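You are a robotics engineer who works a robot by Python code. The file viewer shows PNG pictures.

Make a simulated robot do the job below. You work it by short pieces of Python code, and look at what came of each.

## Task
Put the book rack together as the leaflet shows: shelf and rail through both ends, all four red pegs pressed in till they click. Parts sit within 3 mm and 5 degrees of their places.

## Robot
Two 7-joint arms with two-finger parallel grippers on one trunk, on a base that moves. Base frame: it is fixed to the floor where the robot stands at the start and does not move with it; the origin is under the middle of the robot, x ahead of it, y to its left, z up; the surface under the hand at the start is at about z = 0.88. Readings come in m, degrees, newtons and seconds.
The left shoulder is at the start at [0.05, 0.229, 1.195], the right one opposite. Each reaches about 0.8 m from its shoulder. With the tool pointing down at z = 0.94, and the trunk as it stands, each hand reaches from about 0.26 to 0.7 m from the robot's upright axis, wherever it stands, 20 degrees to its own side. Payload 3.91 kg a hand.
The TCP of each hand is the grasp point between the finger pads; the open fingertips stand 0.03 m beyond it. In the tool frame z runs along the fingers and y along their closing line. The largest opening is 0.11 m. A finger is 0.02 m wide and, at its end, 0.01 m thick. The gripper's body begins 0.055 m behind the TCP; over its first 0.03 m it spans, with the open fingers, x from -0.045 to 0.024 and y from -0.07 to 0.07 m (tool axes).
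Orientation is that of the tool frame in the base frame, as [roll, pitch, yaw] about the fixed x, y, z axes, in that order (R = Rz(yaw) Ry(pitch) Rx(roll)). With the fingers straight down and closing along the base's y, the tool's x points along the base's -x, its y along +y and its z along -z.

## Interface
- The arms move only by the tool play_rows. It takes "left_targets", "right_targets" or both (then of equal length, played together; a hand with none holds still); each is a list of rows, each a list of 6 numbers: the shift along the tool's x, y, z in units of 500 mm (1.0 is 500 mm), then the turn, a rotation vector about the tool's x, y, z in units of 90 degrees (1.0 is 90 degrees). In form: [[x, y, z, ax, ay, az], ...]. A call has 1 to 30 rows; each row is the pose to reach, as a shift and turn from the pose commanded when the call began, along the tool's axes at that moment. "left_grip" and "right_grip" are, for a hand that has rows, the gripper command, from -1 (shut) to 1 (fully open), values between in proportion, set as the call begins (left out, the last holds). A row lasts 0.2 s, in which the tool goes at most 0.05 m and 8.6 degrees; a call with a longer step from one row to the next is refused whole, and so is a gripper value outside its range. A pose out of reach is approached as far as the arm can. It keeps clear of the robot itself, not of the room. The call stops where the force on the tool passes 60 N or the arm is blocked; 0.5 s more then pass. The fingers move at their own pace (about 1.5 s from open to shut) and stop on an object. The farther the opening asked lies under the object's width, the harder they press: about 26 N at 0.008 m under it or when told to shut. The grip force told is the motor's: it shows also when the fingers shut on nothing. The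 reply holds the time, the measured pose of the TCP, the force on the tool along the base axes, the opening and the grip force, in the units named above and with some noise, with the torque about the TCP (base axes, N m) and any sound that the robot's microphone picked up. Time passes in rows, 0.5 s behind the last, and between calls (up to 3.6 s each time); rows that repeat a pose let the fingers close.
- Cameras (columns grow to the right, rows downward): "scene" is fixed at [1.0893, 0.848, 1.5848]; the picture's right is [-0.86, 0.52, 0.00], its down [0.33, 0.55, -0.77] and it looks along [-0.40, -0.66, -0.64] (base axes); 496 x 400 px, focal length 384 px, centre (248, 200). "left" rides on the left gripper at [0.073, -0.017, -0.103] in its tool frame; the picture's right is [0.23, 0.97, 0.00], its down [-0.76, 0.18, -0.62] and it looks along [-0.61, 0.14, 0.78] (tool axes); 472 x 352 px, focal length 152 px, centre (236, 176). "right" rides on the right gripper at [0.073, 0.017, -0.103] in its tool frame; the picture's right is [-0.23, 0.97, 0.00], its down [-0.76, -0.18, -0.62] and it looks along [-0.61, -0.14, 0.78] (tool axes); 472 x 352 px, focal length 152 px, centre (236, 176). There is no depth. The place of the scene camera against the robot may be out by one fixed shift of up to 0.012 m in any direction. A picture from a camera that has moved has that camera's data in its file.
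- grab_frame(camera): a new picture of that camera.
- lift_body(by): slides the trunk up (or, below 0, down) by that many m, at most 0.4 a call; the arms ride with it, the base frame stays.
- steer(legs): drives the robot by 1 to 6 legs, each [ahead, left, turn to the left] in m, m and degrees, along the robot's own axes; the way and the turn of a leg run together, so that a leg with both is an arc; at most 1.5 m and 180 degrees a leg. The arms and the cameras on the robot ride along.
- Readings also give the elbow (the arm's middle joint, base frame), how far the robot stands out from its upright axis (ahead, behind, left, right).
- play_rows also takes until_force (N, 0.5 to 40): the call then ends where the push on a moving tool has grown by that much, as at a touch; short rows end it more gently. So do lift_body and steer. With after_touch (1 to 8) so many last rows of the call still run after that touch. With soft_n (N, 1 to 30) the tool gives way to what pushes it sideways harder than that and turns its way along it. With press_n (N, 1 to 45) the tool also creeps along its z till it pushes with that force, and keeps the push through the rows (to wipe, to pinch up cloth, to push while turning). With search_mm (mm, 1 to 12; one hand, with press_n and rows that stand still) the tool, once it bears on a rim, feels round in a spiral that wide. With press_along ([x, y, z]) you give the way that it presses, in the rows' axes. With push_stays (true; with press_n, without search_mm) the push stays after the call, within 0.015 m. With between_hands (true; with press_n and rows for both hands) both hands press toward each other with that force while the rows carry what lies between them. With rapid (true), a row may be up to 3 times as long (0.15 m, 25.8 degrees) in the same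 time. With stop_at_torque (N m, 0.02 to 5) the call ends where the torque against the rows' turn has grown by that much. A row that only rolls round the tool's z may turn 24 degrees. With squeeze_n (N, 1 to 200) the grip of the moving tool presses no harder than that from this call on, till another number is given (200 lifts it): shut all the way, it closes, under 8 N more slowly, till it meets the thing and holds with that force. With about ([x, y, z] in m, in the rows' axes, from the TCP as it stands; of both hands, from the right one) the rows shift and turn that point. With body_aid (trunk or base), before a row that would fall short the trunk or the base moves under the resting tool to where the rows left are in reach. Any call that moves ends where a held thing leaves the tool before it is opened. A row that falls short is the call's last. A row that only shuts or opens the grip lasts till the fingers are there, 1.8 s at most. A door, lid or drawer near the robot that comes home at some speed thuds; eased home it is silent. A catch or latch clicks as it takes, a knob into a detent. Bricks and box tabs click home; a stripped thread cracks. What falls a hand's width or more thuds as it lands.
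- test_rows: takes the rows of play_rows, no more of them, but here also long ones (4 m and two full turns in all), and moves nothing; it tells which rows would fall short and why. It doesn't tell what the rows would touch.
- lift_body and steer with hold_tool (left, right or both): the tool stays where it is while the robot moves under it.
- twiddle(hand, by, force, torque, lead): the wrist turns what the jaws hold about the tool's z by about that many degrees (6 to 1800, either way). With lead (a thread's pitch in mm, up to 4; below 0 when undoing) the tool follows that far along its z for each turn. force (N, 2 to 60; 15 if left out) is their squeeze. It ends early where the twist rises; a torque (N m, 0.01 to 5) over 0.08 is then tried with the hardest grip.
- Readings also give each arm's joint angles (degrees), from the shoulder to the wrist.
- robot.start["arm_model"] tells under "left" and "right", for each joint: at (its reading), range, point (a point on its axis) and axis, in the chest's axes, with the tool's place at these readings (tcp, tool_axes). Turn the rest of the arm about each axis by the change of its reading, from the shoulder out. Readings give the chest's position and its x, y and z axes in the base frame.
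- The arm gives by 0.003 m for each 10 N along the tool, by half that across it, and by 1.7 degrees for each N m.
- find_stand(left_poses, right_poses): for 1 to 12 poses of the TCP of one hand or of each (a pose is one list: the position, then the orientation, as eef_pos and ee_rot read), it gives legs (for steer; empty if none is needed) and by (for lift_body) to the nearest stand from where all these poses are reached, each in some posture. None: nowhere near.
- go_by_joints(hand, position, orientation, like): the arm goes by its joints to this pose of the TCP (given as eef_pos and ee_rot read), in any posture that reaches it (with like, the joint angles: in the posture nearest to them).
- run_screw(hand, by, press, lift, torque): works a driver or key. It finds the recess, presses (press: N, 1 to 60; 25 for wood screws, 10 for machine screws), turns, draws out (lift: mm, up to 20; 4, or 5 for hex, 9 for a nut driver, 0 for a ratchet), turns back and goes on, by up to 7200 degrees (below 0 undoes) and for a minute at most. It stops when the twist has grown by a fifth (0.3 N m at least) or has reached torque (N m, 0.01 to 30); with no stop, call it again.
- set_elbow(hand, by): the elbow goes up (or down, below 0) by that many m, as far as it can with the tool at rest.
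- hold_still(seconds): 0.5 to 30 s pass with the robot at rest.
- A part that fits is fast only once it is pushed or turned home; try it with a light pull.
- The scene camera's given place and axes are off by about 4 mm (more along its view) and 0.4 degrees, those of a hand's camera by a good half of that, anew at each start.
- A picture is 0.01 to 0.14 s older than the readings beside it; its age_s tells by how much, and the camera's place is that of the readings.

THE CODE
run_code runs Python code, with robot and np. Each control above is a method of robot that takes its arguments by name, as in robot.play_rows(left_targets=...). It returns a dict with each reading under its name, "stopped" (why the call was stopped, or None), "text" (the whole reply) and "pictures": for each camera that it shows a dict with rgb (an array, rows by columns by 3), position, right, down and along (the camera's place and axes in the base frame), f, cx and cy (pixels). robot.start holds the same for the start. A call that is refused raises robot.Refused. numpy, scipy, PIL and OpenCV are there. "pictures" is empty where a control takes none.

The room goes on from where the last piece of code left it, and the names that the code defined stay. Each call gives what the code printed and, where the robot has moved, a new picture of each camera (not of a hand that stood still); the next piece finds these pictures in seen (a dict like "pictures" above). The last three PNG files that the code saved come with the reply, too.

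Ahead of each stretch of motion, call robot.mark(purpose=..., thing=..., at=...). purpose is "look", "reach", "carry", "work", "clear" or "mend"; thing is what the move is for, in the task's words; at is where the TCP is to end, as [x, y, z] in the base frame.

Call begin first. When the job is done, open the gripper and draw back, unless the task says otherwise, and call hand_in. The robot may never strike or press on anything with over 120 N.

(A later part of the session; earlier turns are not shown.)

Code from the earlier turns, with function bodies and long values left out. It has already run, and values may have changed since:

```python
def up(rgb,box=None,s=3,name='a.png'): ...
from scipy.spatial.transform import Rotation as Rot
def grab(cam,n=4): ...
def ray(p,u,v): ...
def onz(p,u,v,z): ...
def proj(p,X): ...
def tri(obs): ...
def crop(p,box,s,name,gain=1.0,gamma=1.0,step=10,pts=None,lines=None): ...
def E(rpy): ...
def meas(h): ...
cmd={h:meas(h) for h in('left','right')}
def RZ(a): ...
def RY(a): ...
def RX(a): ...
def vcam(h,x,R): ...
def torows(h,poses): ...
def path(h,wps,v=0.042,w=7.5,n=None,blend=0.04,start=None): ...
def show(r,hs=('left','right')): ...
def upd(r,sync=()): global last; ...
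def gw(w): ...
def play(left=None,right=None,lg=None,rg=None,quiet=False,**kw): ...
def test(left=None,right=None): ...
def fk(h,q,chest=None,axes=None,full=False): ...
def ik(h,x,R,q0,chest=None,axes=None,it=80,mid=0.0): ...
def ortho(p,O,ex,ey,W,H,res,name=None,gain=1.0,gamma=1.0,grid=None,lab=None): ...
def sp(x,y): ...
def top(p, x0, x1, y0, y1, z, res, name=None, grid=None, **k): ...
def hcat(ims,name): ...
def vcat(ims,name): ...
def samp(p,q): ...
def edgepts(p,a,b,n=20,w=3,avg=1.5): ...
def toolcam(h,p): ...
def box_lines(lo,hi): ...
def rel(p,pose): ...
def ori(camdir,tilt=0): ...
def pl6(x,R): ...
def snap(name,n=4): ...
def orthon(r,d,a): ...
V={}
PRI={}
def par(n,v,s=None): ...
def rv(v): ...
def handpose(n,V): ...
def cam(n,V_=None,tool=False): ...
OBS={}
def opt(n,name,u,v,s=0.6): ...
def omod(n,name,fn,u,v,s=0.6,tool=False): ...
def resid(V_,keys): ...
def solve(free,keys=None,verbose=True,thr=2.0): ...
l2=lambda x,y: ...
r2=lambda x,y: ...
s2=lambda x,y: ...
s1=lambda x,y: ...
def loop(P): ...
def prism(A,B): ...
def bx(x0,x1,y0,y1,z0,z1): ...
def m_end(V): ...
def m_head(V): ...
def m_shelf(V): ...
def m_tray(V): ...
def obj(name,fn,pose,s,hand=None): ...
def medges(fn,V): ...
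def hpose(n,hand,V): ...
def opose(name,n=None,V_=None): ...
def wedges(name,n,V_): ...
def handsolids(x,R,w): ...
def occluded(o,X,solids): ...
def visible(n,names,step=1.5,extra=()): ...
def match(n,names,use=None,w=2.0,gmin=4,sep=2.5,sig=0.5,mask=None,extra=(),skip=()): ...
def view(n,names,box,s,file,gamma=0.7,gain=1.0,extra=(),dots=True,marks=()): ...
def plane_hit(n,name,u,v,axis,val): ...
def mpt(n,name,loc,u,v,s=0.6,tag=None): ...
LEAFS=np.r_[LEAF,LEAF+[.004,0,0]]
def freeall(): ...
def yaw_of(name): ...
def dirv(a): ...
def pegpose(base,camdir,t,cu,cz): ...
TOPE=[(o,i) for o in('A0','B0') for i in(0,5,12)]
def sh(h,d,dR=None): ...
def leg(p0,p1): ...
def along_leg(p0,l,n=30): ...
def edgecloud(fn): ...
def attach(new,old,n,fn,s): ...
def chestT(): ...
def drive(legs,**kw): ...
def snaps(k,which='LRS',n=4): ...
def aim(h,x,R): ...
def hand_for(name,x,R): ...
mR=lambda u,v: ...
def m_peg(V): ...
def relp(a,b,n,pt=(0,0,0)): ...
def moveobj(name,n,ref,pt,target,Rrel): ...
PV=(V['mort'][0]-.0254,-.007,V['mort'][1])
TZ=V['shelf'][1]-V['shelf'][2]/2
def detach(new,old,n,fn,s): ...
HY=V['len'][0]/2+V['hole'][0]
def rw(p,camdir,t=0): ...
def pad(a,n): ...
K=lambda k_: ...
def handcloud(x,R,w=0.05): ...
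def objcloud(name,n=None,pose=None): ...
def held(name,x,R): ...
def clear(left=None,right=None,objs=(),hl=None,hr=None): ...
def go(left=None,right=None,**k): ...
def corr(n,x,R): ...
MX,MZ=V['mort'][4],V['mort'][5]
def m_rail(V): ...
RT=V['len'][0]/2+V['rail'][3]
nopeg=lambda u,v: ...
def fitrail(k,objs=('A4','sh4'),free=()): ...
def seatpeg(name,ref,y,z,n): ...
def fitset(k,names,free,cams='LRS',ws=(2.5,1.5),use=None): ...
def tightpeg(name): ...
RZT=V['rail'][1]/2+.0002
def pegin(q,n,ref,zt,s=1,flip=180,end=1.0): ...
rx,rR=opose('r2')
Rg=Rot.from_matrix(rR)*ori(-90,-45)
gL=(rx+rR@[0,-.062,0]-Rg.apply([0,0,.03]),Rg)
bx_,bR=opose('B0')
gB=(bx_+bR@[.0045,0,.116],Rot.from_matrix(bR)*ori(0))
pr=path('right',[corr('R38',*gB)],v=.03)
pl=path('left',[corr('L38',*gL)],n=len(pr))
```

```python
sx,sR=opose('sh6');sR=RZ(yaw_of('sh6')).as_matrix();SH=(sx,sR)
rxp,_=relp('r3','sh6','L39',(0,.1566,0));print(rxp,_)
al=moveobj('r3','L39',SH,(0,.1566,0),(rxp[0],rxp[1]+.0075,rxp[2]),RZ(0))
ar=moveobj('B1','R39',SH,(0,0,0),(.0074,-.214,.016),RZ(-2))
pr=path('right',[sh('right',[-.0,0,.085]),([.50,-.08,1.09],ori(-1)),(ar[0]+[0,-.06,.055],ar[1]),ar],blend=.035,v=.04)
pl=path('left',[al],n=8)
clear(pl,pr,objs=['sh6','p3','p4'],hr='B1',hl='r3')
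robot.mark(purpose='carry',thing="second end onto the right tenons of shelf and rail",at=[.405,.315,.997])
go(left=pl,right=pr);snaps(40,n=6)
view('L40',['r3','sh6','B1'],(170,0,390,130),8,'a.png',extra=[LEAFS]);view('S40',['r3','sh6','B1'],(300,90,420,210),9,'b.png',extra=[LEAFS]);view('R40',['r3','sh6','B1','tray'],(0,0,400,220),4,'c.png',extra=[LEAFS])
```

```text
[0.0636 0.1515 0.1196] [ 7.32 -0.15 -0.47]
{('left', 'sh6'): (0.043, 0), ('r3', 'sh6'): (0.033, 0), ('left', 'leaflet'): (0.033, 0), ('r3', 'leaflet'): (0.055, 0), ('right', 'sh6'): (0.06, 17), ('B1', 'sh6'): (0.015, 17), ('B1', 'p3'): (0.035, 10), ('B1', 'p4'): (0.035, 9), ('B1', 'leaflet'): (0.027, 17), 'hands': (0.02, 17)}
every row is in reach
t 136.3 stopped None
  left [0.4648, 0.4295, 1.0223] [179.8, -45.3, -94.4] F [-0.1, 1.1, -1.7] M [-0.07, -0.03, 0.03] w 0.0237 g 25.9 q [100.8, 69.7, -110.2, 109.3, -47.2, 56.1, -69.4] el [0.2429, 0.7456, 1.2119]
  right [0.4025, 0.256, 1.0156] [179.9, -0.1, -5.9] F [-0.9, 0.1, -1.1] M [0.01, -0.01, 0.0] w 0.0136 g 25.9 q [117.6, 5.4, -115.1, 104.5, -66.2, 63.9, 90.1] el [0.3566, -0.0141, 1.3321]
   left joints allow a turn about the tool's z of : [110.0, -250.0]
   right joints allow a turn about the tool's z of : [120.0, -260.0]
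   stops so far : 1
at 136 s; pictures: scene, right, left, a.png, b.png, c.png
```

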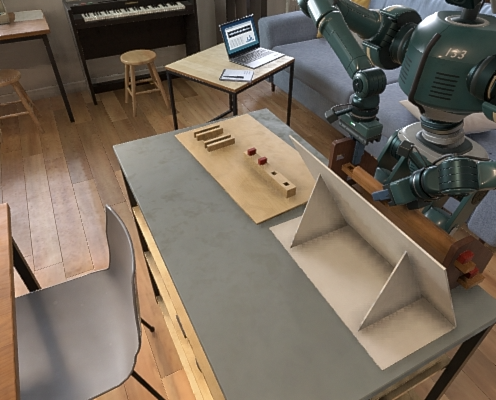

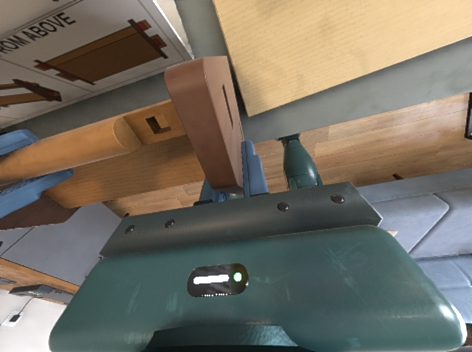

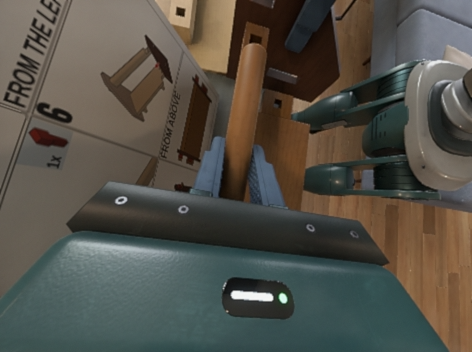

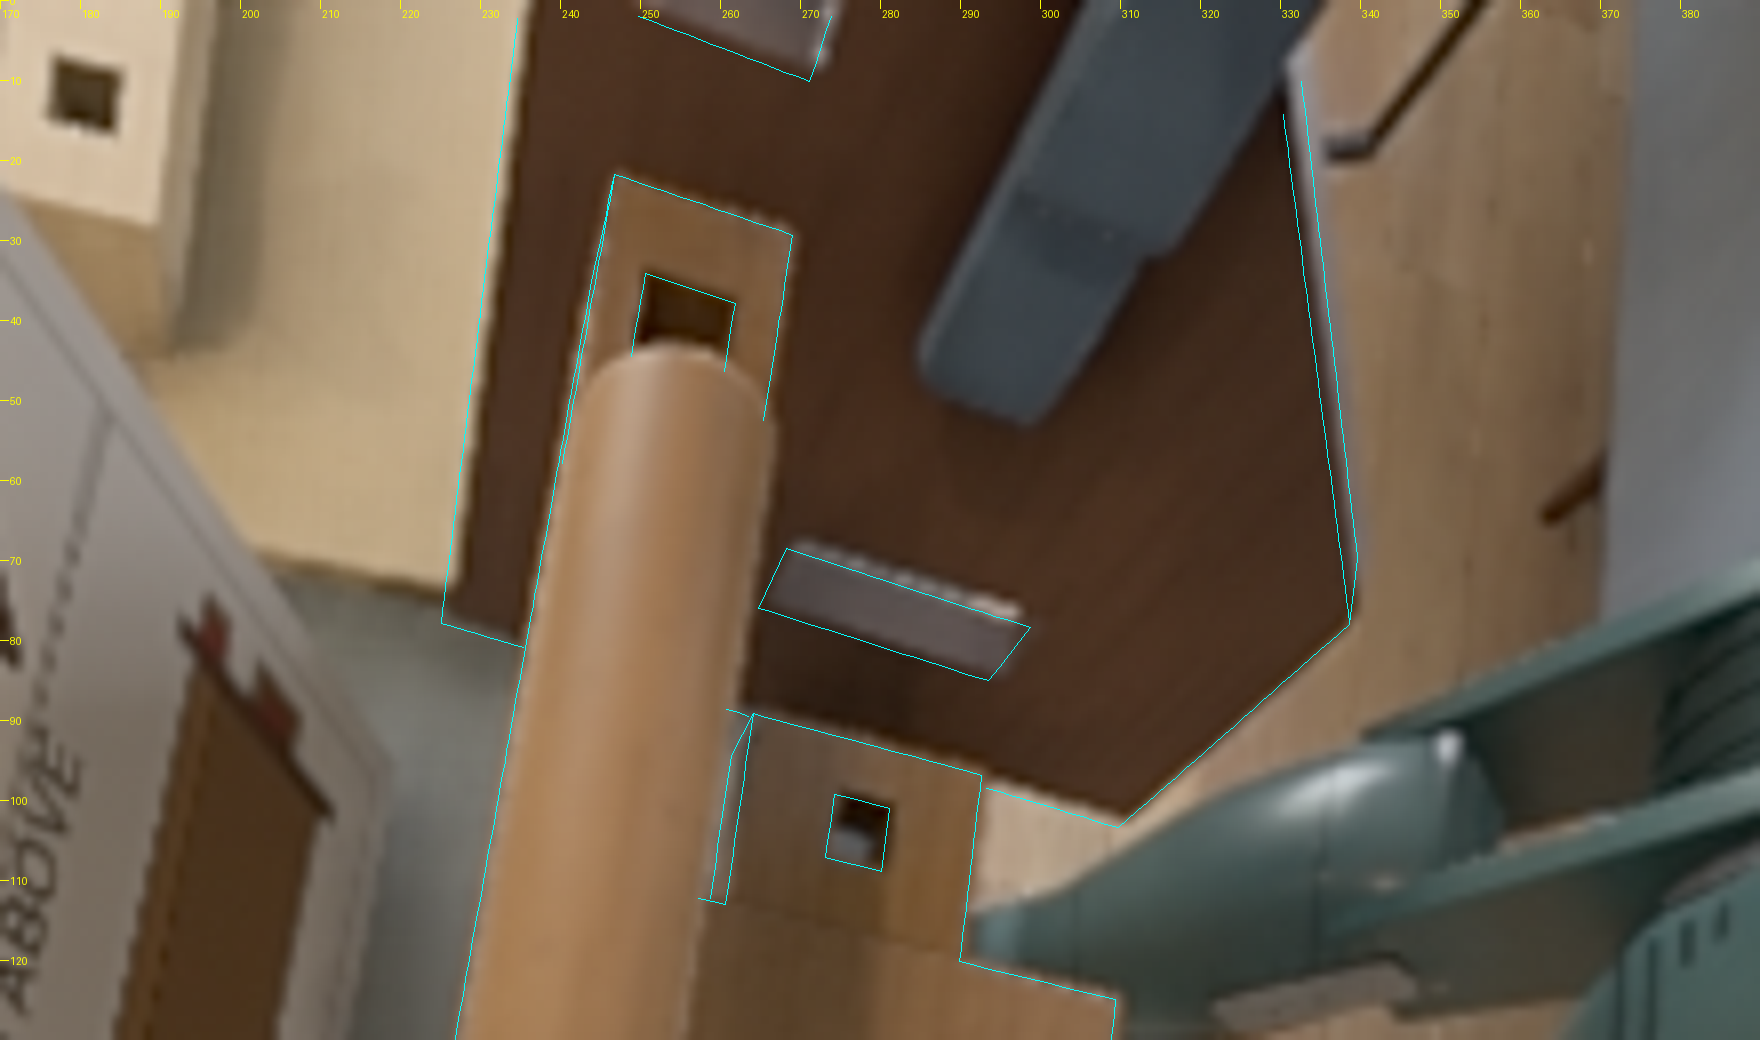

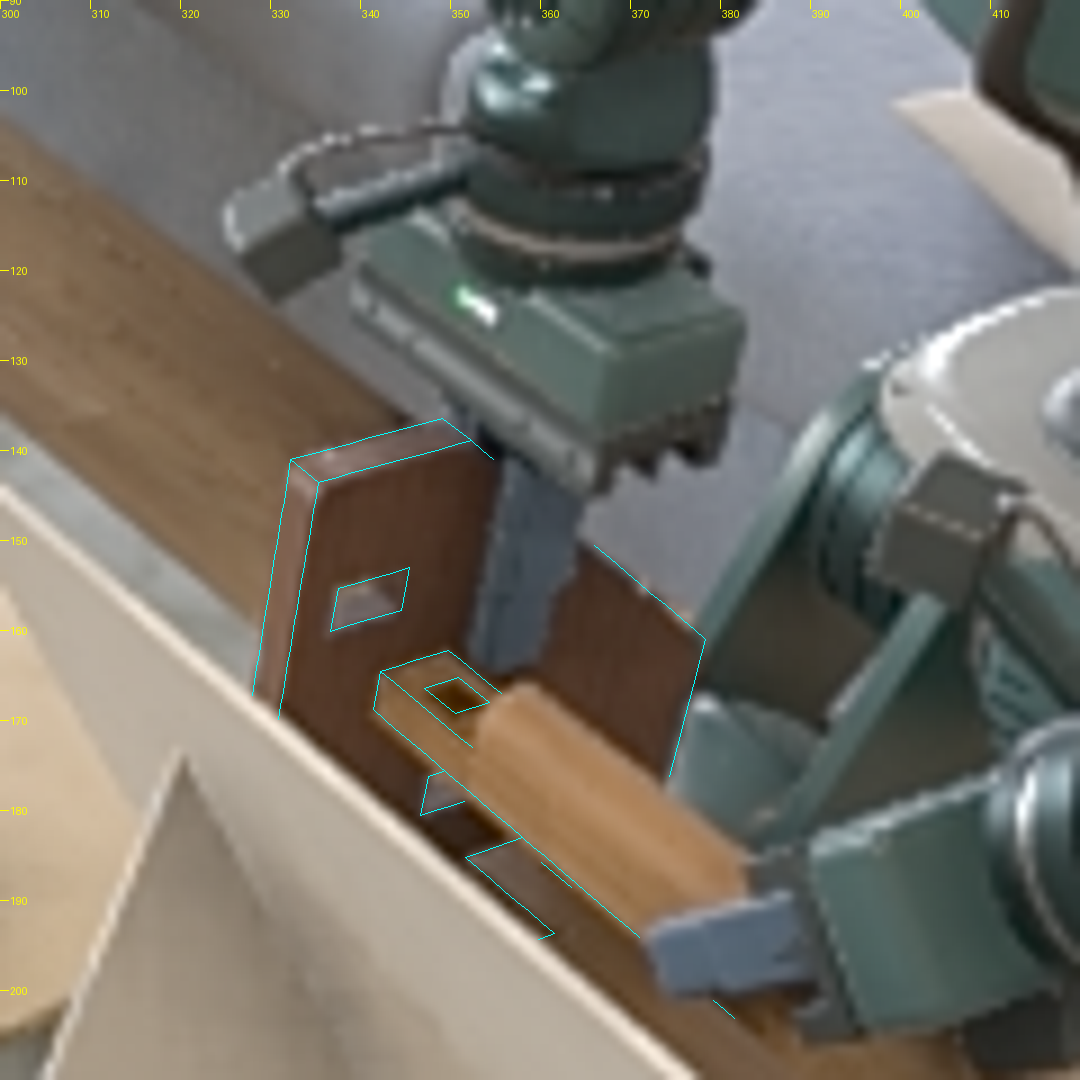

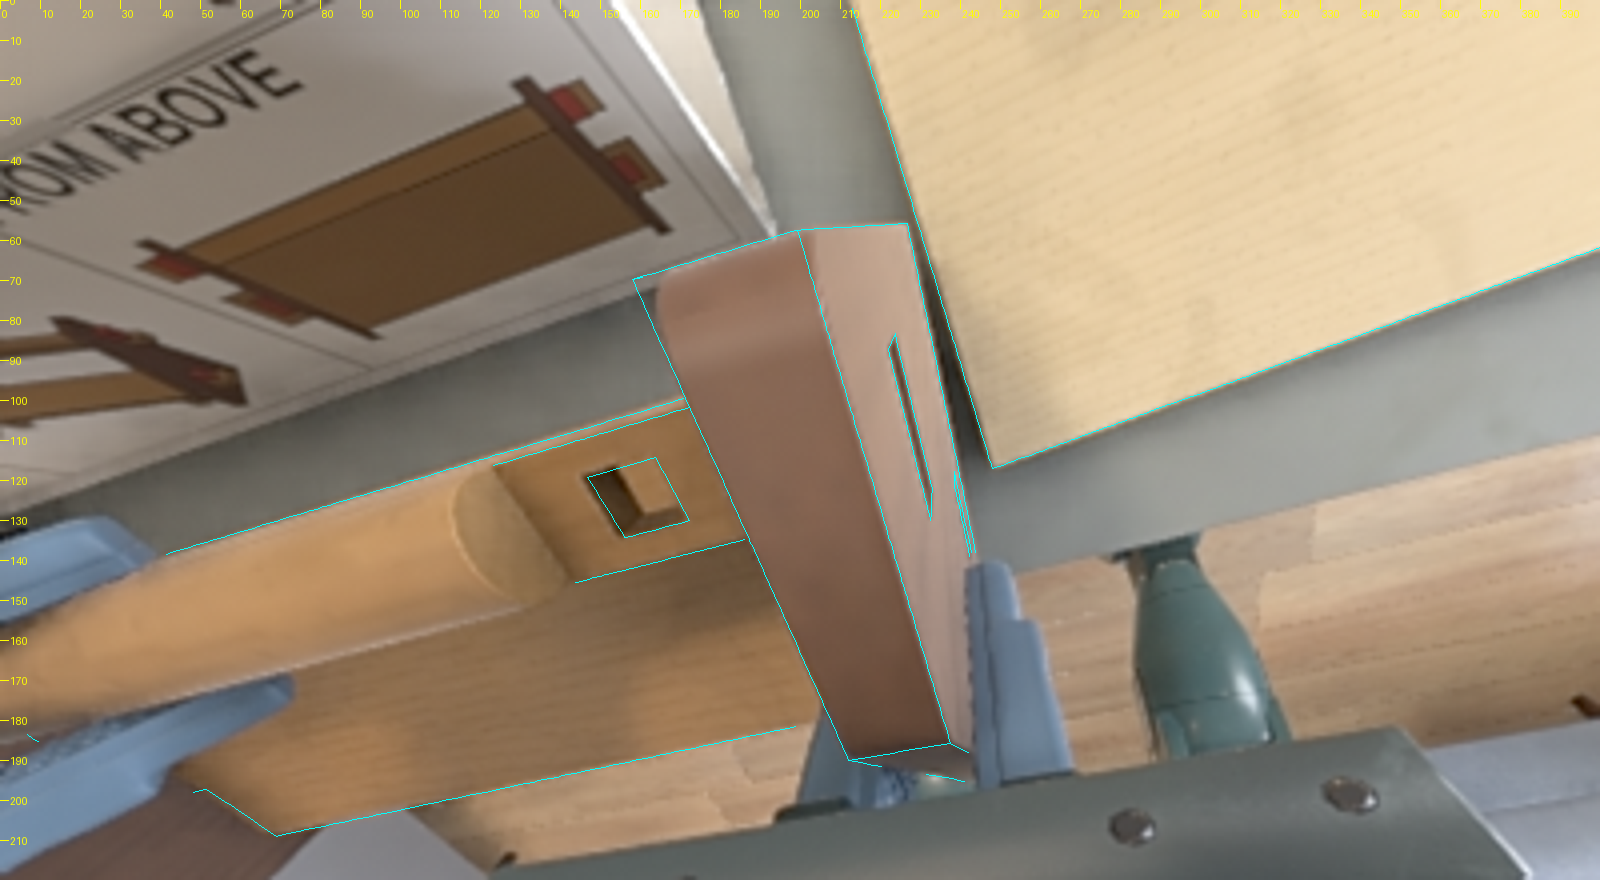

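```python
obj('sh7',m_shelf,V['osh6'].copy(),[.002,.002,.0005,.001,.001,.01])
def fitB(k,free=(),shn='sh7',ws=(2.5,1.5),keys=None):
    for w in ws:
        N=['r3',shn,'B1','tray']
        match(f'L{k}',N,use=N[:3],w=w,gmin=2.5,sep=1.8,extra=[LEAFS],skip=[('B1',12)])
        match(f'R{k}',N,w=w,gmin=2.5,sep=1.8,extra=[LEAFS],skip=[('B1',12)],mask=mR)
        match(f'S{k}',N,use=N[:3],w=min(w,1.5),gmin=3,sep=2,extra=[LEAFS],skip=[('B1',12)],mask=lambda u,v:u<372)
        solve([f'dL{k}',f'dR{k}',*free],K(k)+(keys or []),verbose=w==ws[-1])
    for n in [f'dL{k}',f'dR{k}',*free]:print(' ',n,V[n])
    print('slot in shelf',relp('B1',shn,f'R{k}',(V['mort'][0],.007,V['mort'][1])),'want z',round(TZ,4),'bottom',opose('B1',f'R{k}')[0])
    p,a=relp('r3','B1',f'R{k}',(0,-RT,0));print('rail tip - slot',p-[MX,.007,MZ],a,'rail in shelf',relp('r3',shn,f'R{k}'))
PRI['dL40'][1][:3]=.001;PRI['dR40'][1][:3]=.001
fitB(40,['osh7','oB1','or3'],ws=(3,2,1.5),keys=K(39))
m0=V['mort'].copy();SD=solve(['mort'],[k for k in OBS if k[0] in('L40','S40','R40')],verbose=False);print(V['mort'],SD['mort']);V['mort']=m0
view('L40',['r3','sh7','B1'],(215,0,345,130),10,'a.png',extra=[LEAFS],gain=1.5)
```

```text
rms 0.31 2194
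  big ('L39', 'sh6', 10) [-0.3  1.3]
  dL40 [ 0.0006  0.0011 -0.0007  0.0015 -0.0029  0.0038]
  dR40 [ 0.0007  0.0005 -0.0002 -0.0015  0.0023 -0.0006]
  osh7 [ 0.4063  0.4726  0.8808 -0.0006  0.0003 -0.0797]
  oB1 [-0.0053  0.0008  0.1167  3.1377  0.0021  0.0039]
  or3 [-0.0423 -0.0004 -0.0131 -1.761   1.757  -0.7242]
slot in shelf (array([ 0.0033, -0.2093,  0.0545]), array([-0.39,  0.15, -1.45])) want z 0.0362 bottom [0.3978 0.2559 0.8987]
rail tip - slot [-0.0018  0.0216 -0.0158] [ 0.19 -0.46  1.66] rail in shelf (array([0.0624, 0.0019, 0.1202]), array([-0.19, -0.3 ,  0.22]))
[-0.0052  0.037   0.0511  0.0163  0.0542  0.1193  0.0239  0.015 ] [0.0015 0.0003 0.0027 0.0006 0.0014 0.0004 0.0027 0.0008]
at 136 s; pictures: a.png
```

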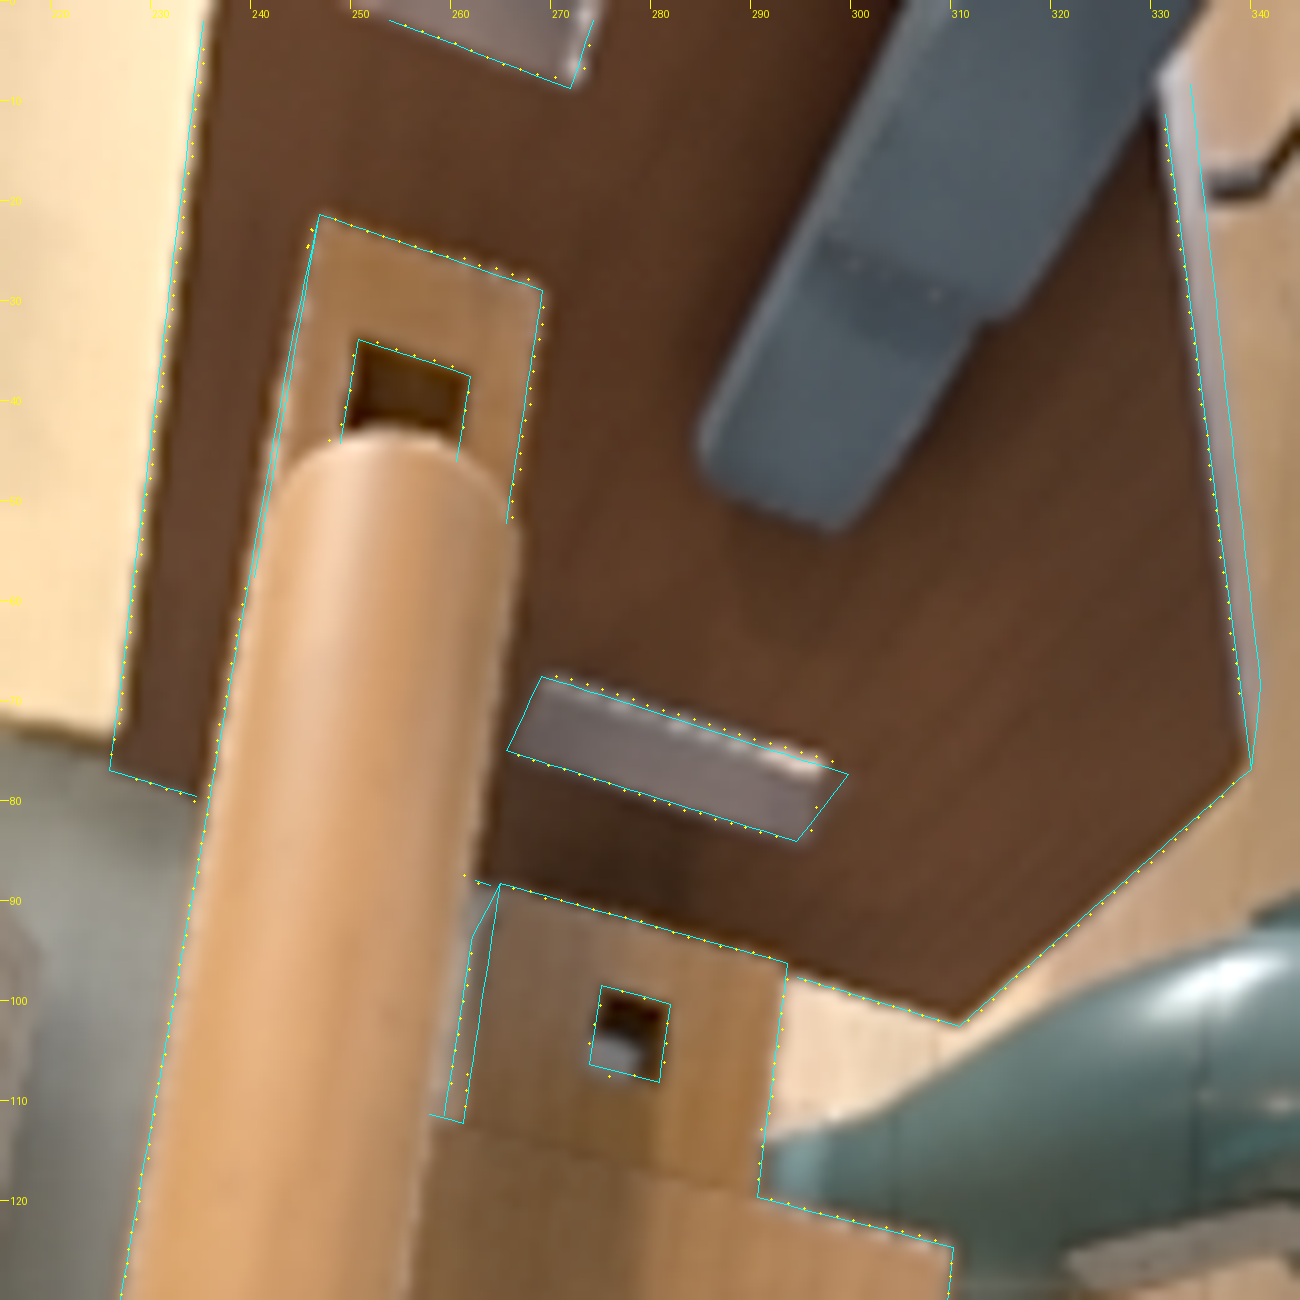

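```python
PVB=(V['mort'][0]-.0254,.007,V['mort'][1])
ar=moveobj('B1','R40','sh7',PVB,(-.0262,-.194,TZ+.0002),RZ(-3.5))
al=moveobj('r3','L40','sh7',(0,0,0),(.0618,.004,.1188),RZ(0))
pr=path('right',[(ar[0]+[0,-.002,.006],ar[1]),ar],n=5,blend=.003);pl=path('left',[al],n=5)
clear(pl,pr,objs=['sh7','tray'],hr='B1',hl='r3')
robot.mark(purpose='work',thing="second end onto the right tenons of shelf and rail",at=[.405,.315,.997])
go(left=pl,right=pr+[pr[-1]]*2);snaps(41,n=6)
for c in 'LR':PRI[f'd{c}41'][1][:3]=.001;V[f'd{c}41'][:]=V[f'd{c}40']
obj('sh8',m_shelf,V['osh7'].copy(),[.001,.001,.0003,.001,.001,.004])
fitB(41,['osh8'],'sh8');print(relp('B1','sh8','R41',PVB))
hcat([view('L41',['r3','sh8','B1'],(230,0,320,130),10,'a.png',extra=[LEAFS],gain=1.5),view('L41',[],(230,0,320,130),10,'a.png',gain=1.5)],'a.png')
```

```text
{('left', 'sh7'): (0.066, 4), ('r3', 'sh7'): (0.068, 4), ('left', 'leaflet'): (0.039, 4), ('r3', 'leaflet'): (0.07, 4), ('right', 'sh7'): (0.041, 4), ('B1', 'sh7'): (0.002, 4), ('right', 'tray'): (0.08, 4), ('B1', 'tray'): (0.011, 1), ('B1', 'leaflet'): (0.016, 4), 'hands': (0.011, 4)}
every row is in reach
t 137.7 stopped None
  left [0.4655, 0.4326, 1.0188] [179.9, -44.8, -94.4] F [-0.5, -1.6, -0.2] M [0.22, -0.05, 0.06] w 0.0237 g 25.7 q [100.6, 69.8, -110.2, 109.1, -47.7, 56.3, -69.5] el [0.2429, 0.7456, 1.2119]
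  right [0.4005, 0.2686, 0.9963] [-179.6, -0.3, -8.1] F [-0.1, 0.6, -1.8] M [0.03, 0.03, -0.02] w 0.0136 g 26.2 q [115.8, 2.4, -116.4, 103.2, -67.8, 61.4, 94.0] el [0.3605, 0.0026, 1.322]
   left_mean force : [0.06, -0.95, -0.37]
   right_mean force : [-0.13, 0.47, -1.3]
   left joints allow a turn about the tool's z of : [100.0, -250.0]
   right joints allow a turn about the tool's z of : [110.0, -270.0]
   stops so far : 1
rms 0.36 1263
  dL41 [ 0.0002  0.0002 -0.0003  0.0001 -0.0011  0.002 ]
  dR41 [-0.0002  0.0011 -0.0005  0.0016  0.001  -0.0013]
  osh8 [ 0.4069  0.4733  0.8809 -0.0008  0.0003 -0.0775]
slot in shelf (array([-0.0009, -0.1957,  0.0347]), array([ 0.31, -0.1 , -3.82])) want z 0.0362 bottom [0.3956 0.2706 0.879 ]
rail tip - slot [ 0.0017  0.013  -0.0008] [-0.07 -0.15  3.88] rail in shelf (array([0.0621, 0.0034, 0.1172]), array([ 0.23, -0.27,  0.06]))
(array([-0.0263, -0.1941,  0.0346]), array([ 0.31, -0.1 , -3.82]))
at 138 s; pictures: scene, right, a.png
```

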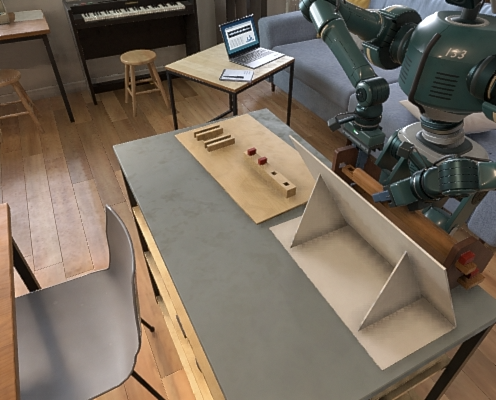

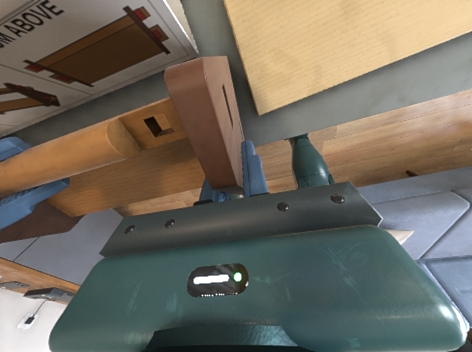

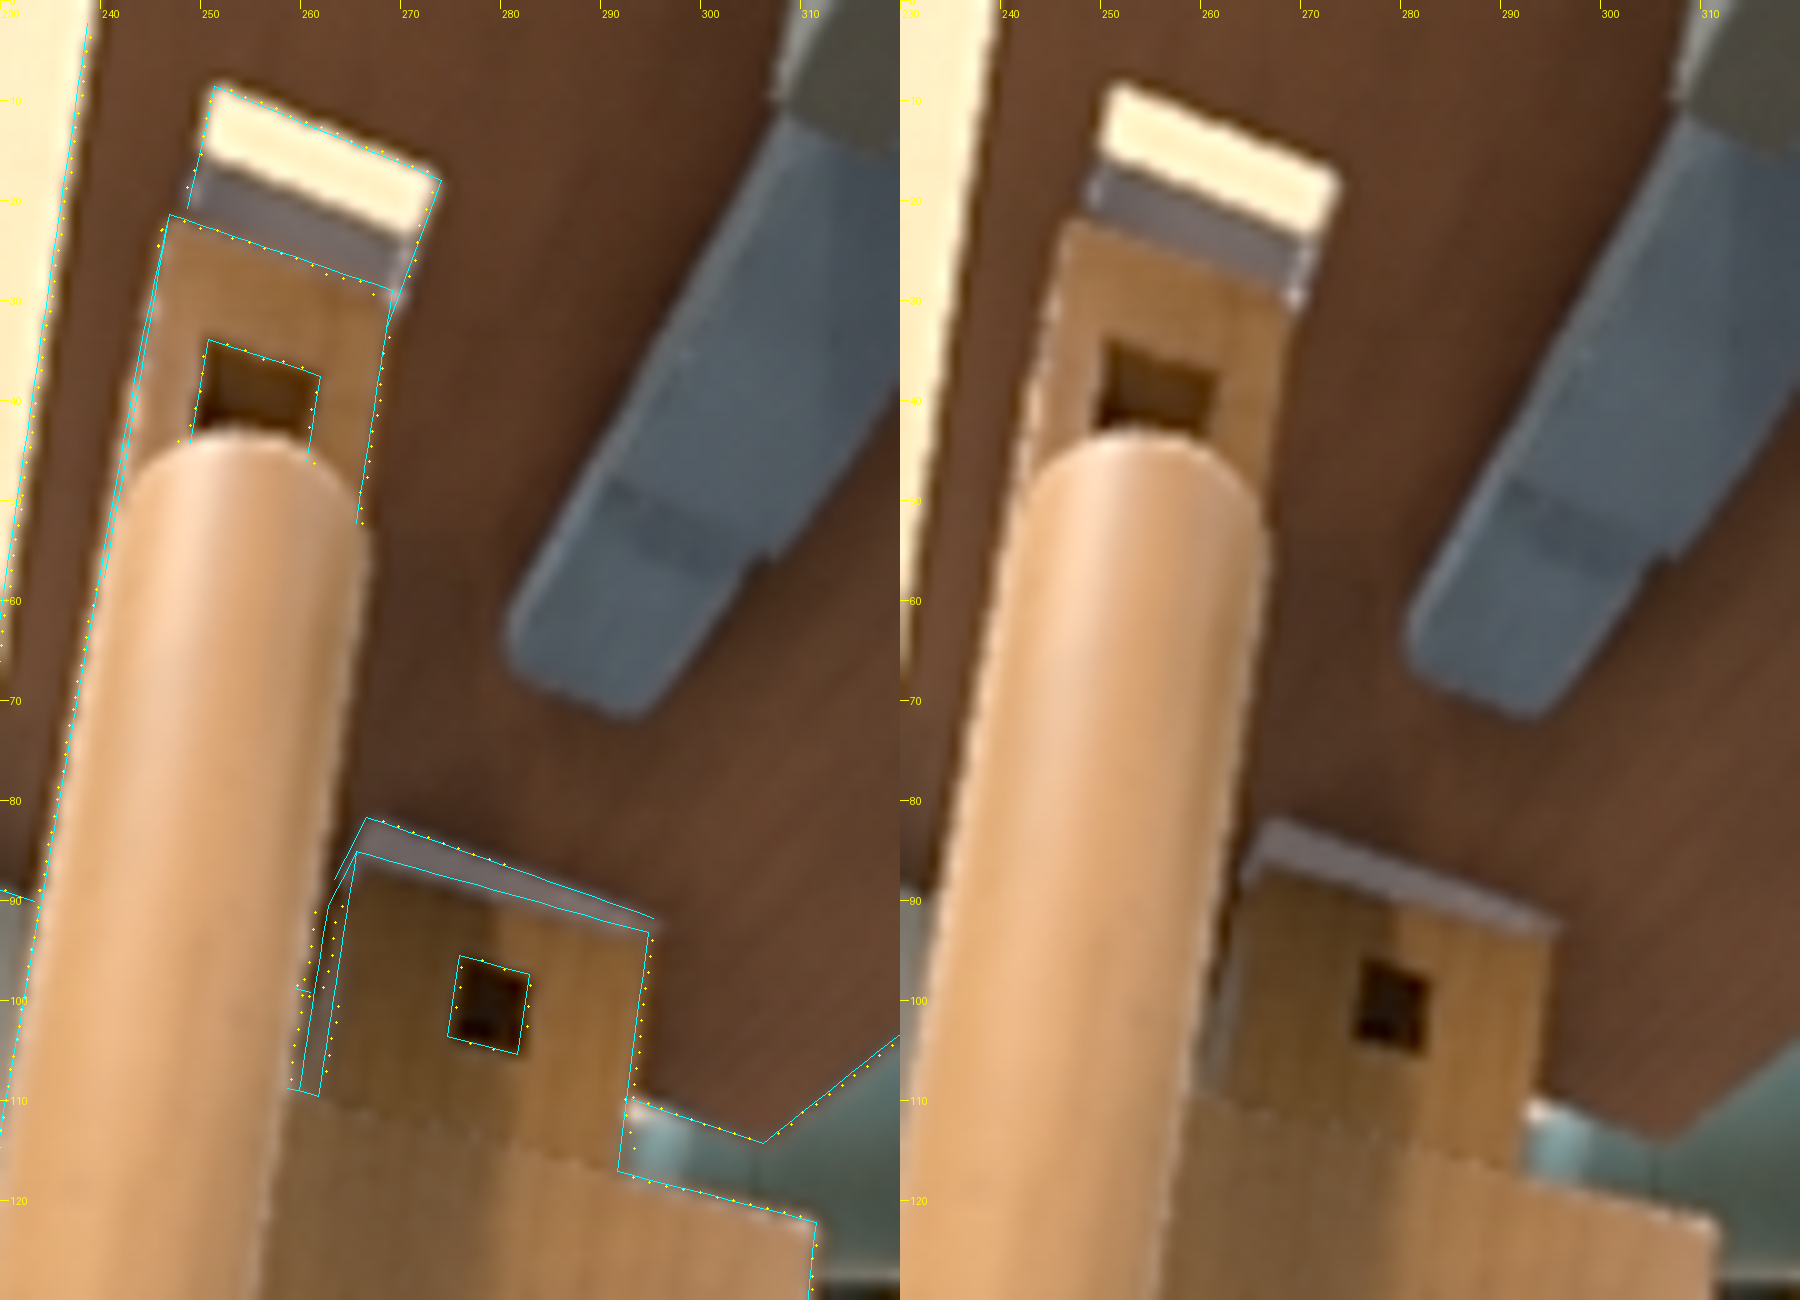

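```python
z0=.0351
wp=[(-.0264,-.1922,3.8),(-.0265,-.1903,3.8),(-.0265,-.1888,3.8),(-.0257,-.1886,3.8),(-.0249,-.1885,3.8),(-.0249,-.1878,3.2),(-.0250,-.187,2.5),(-.0252,-.186,2)]
pr=[moveobj('B1','R41','sh8',PVB,(x,y,z0),RZ(-a)) for x,y,a in wp]
pl=path('left',[sh('left',[0,-.0003,.001])],n=4)
play(right=pr+[pr[-1]]*2,left=pl,until_force=8);snaps(42,n=6)
for c in 'LR':PRI[f'd{c}42'][1][:3]=.001;V[f'd{c}42'][:]=V[f'd{c}41']
obj('sh9',m_shelf,V['osh8'].copy(),[.001,.003,.0003,.001,.001,.004])
fitB(42,['osh9'],'sh9');print(relp('B1','sh9','R42',PVB))
hcat([view('L42',['r3','sh9','B1'],(230,0,320,130),10,'a.png',extra=[LEAFS],gain=1.5),view('L42',[],(230,0,320,130),10,'a.png',gain=1.5)],'a.png')
```

```text
t 140.2 stopped None
  left [0.4658, 0.4306, 1.0202] [179.8, -45.1, -94.3] F [-0.2, 0.7, -1.8] M [0.0, -0.03, -0.02] w 0.0237 g 26.4 q [100.6, 69.8, -110.1, 109.1, -47.3, 56.3, -69.7] el [0.2427, 0.7482, 1.2075]
  right [0.4015, 0.2787, 0.9978] [179.8, -0.1, -6.4] F [-0.4, -1.4, -3.6] M [-0.09, 0.0, -0.03] w 0.0136 g 25.8 q [115.3, 0.6, -115.6, 101.0, -67.2, 62.6, 92.2] el [0.3633, 0.0106, 1.3205]
   left_mean force : [0.37, 0.69, -1.83]
   right_mean force : [-0.47, -1.76, -3.33]
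   left joints allow a turn about the tool's z of : [100.0, -250.0]
   right joints allow a turn about the tool's z of : [110.0, -270.0]
   stops so far : 1
rms 0.32 1143
  dL42 [-0.      0.0019 -0.0001 -0.     -0.0015  0.0016]
  dR42 [ 0.0001  0.002  -0.0007  0.0035  0.0019 -0.0012]
  osh9 [ 0.4072  0.4779  0.8809 -0.0009  0.0003 -0.0776]
slot in shelf (array([-0.001 , -0.1902,  0.036 ]), array([-0.18,  0.16, -2.1 ])) want z 0.0362 bottom [0.3962 0.2806 0.8804]
rail tip - slot [0.0023 0.     0.0005] [ 0.1  -0.39  2.17] rail in shelf (array([ 0.0622, -0.0016,  0.1186]), array([-0.07, -0.23,  0.08]))
(array([-0.0264, -0.1893,  0.0361]), array([-0.18,  0.16, -2.1 ]))
at 140 s; pictures: scene, right, a.png
```

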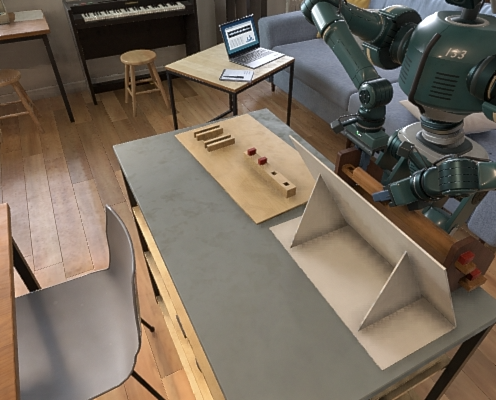

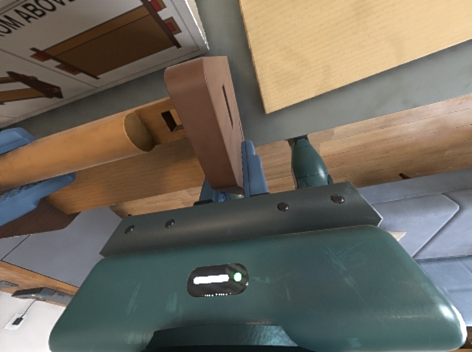

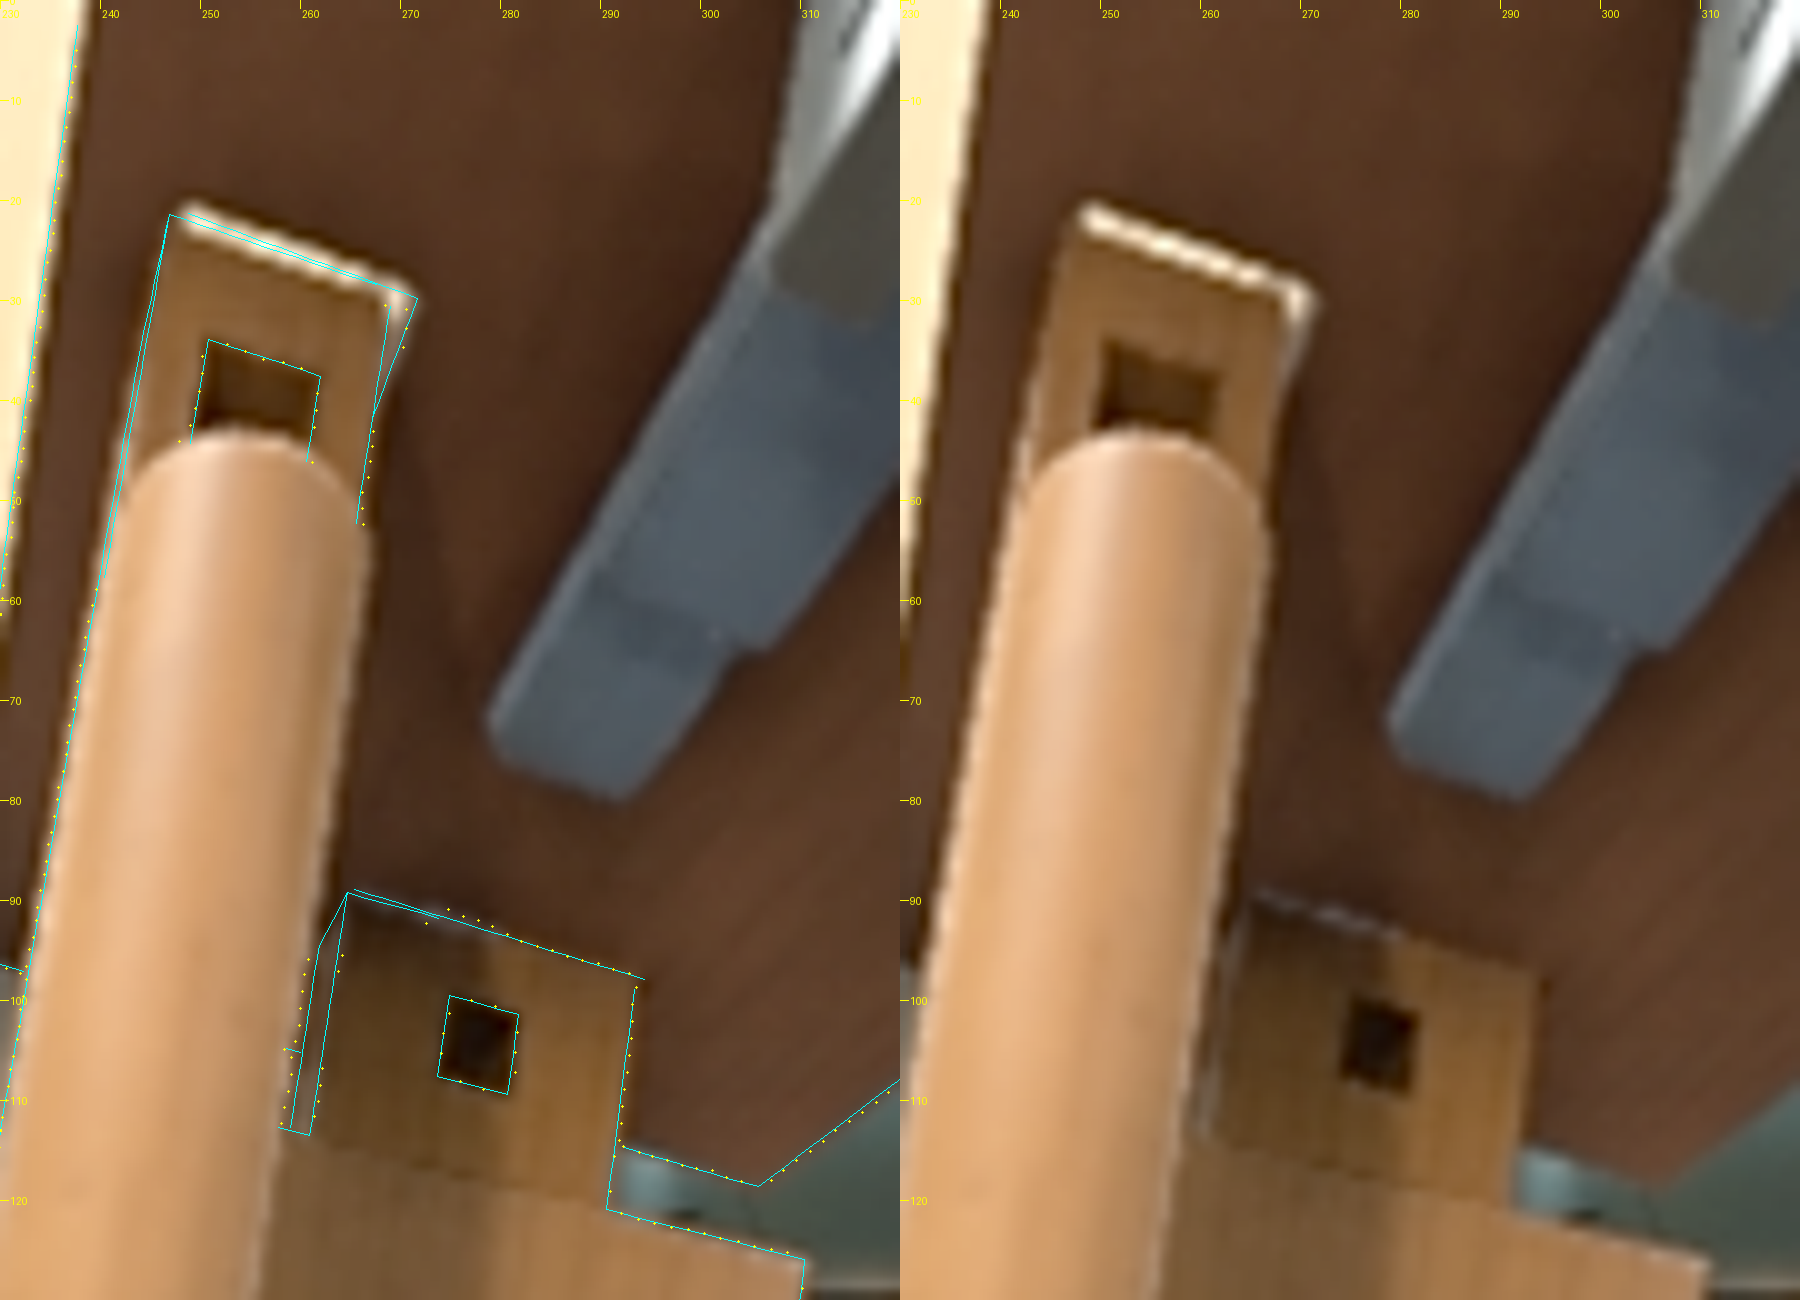

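```python
sR=RZ(yaw_of('sh9')).as_matrix()
D=lambda x,y,z:sR@np.array([x,y,z])*1e-3
pr=[sh('right',D(*v)) for v in[(.3,-.7,-.6),(1.0,-.9,-.9),(1.8,-.9,-.9),(1.9,-.3,-.9),(1.9,.8,-.9),(1.7,2,-.9),(1.5,3,-.9)]]
pl=path('left',[sh('left',D(-.6,4.2,-.8))],n=4)
play(right=pr+[pr[-1]]*2,left=pl,until_force=8);snaps(43,n=6)
for c in 'LR':PRI[f'd{c}43'][1][:3]=.001;V[f'd{c}43'][:]=V[f'd{c}42']
obj('sh10',m_shelf,V['osh9'].copy(),[.002,.003,.0003,.001,.001,.006])
fitB(43,['osh10'],'sh10');print(relp('B1','sh10','R43',PVB))
hcat([view('L43',['r3','sh10','B1'],(230,0,320,130),10,'a.png',extra=[LEAFS],gain=1.5),view('L43',[],(230,0,320,130),10,'a.png',gain=1.5)],'a.png')
```

```text
t 142.2 stopped None
  left [0.4643, 0.4353, 1.0202] [180.0, -44.9, -94.6] F [0.4, 0.2, 0.4] M [0.11, -0.05, -0.13] w 0.0237 g 25.7 q [100.5, 70.3, -110.1, 109.1, -47.4, 56.8, -70.1] el [0.2404, 0.7463, 1.2101]
  right [0.4038, 0.2817, 0.996] [-179.9, -0.2, -6.4] F [-0.5, 0.0, 0.3] M [-0.08, -0.09, -0.06] w 0.0136 g 26.1 q [115.0, 0.3, -115.7, 100.5, -67.4, 62.5, 92.1] el [0.3621, 0.0102, 1.3181]
   left_mean force : [0.68, -0.66, -1.18]
   right_mean force : [0.15, -0.2, -0.98]
   left joints allow a turn about the tool's z of : [100.0, -250.0]
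   right joints allow a turn about the tool's z of : [110.0, -260.0]
   stops so far : 1
rms 0.38 1159
  big ('L43', 'sh10', 10) [1.3 1.3 1.2 1.2 1.1]
  big ('S43', 'r3', 18) [-1.4 -1.4]
  big ('S43', 'sh10', 10) [1.  1.1 1.1 1.1 1.1 1. ]
  dL43 [ 0.0007  0.001  -0.0008 -0.0007 -0.0018  0.0021]
  dR43 [-0.0001  0.0005  0.0002  0.0005  0.0001 -0.0027]
  osh10 [ 0.4084  0.4784  0.8809 -0.0004  0.0006 -0.0765]
slot in shelf (array([-0.0001, -0.189 ,  0.0352]), array([-0.07, -0.09, -2.25])) want z 0.0362 bottom [0.3988 0.2823 0.8795]
rail tip - slot [-0.001   0.0021  0.0001] [ 0.14 -0.32  2.13] rail in shelf (array([0.0601, 0.0015, 0.118 ]), array([ 0.07, -0.41, -0.11]))
(array([-0.0255, -0.188 ,  0.0351]), array([-0.07, -0.09, -2.25]))
at 142 s; pictures: scene, left, a.png
```

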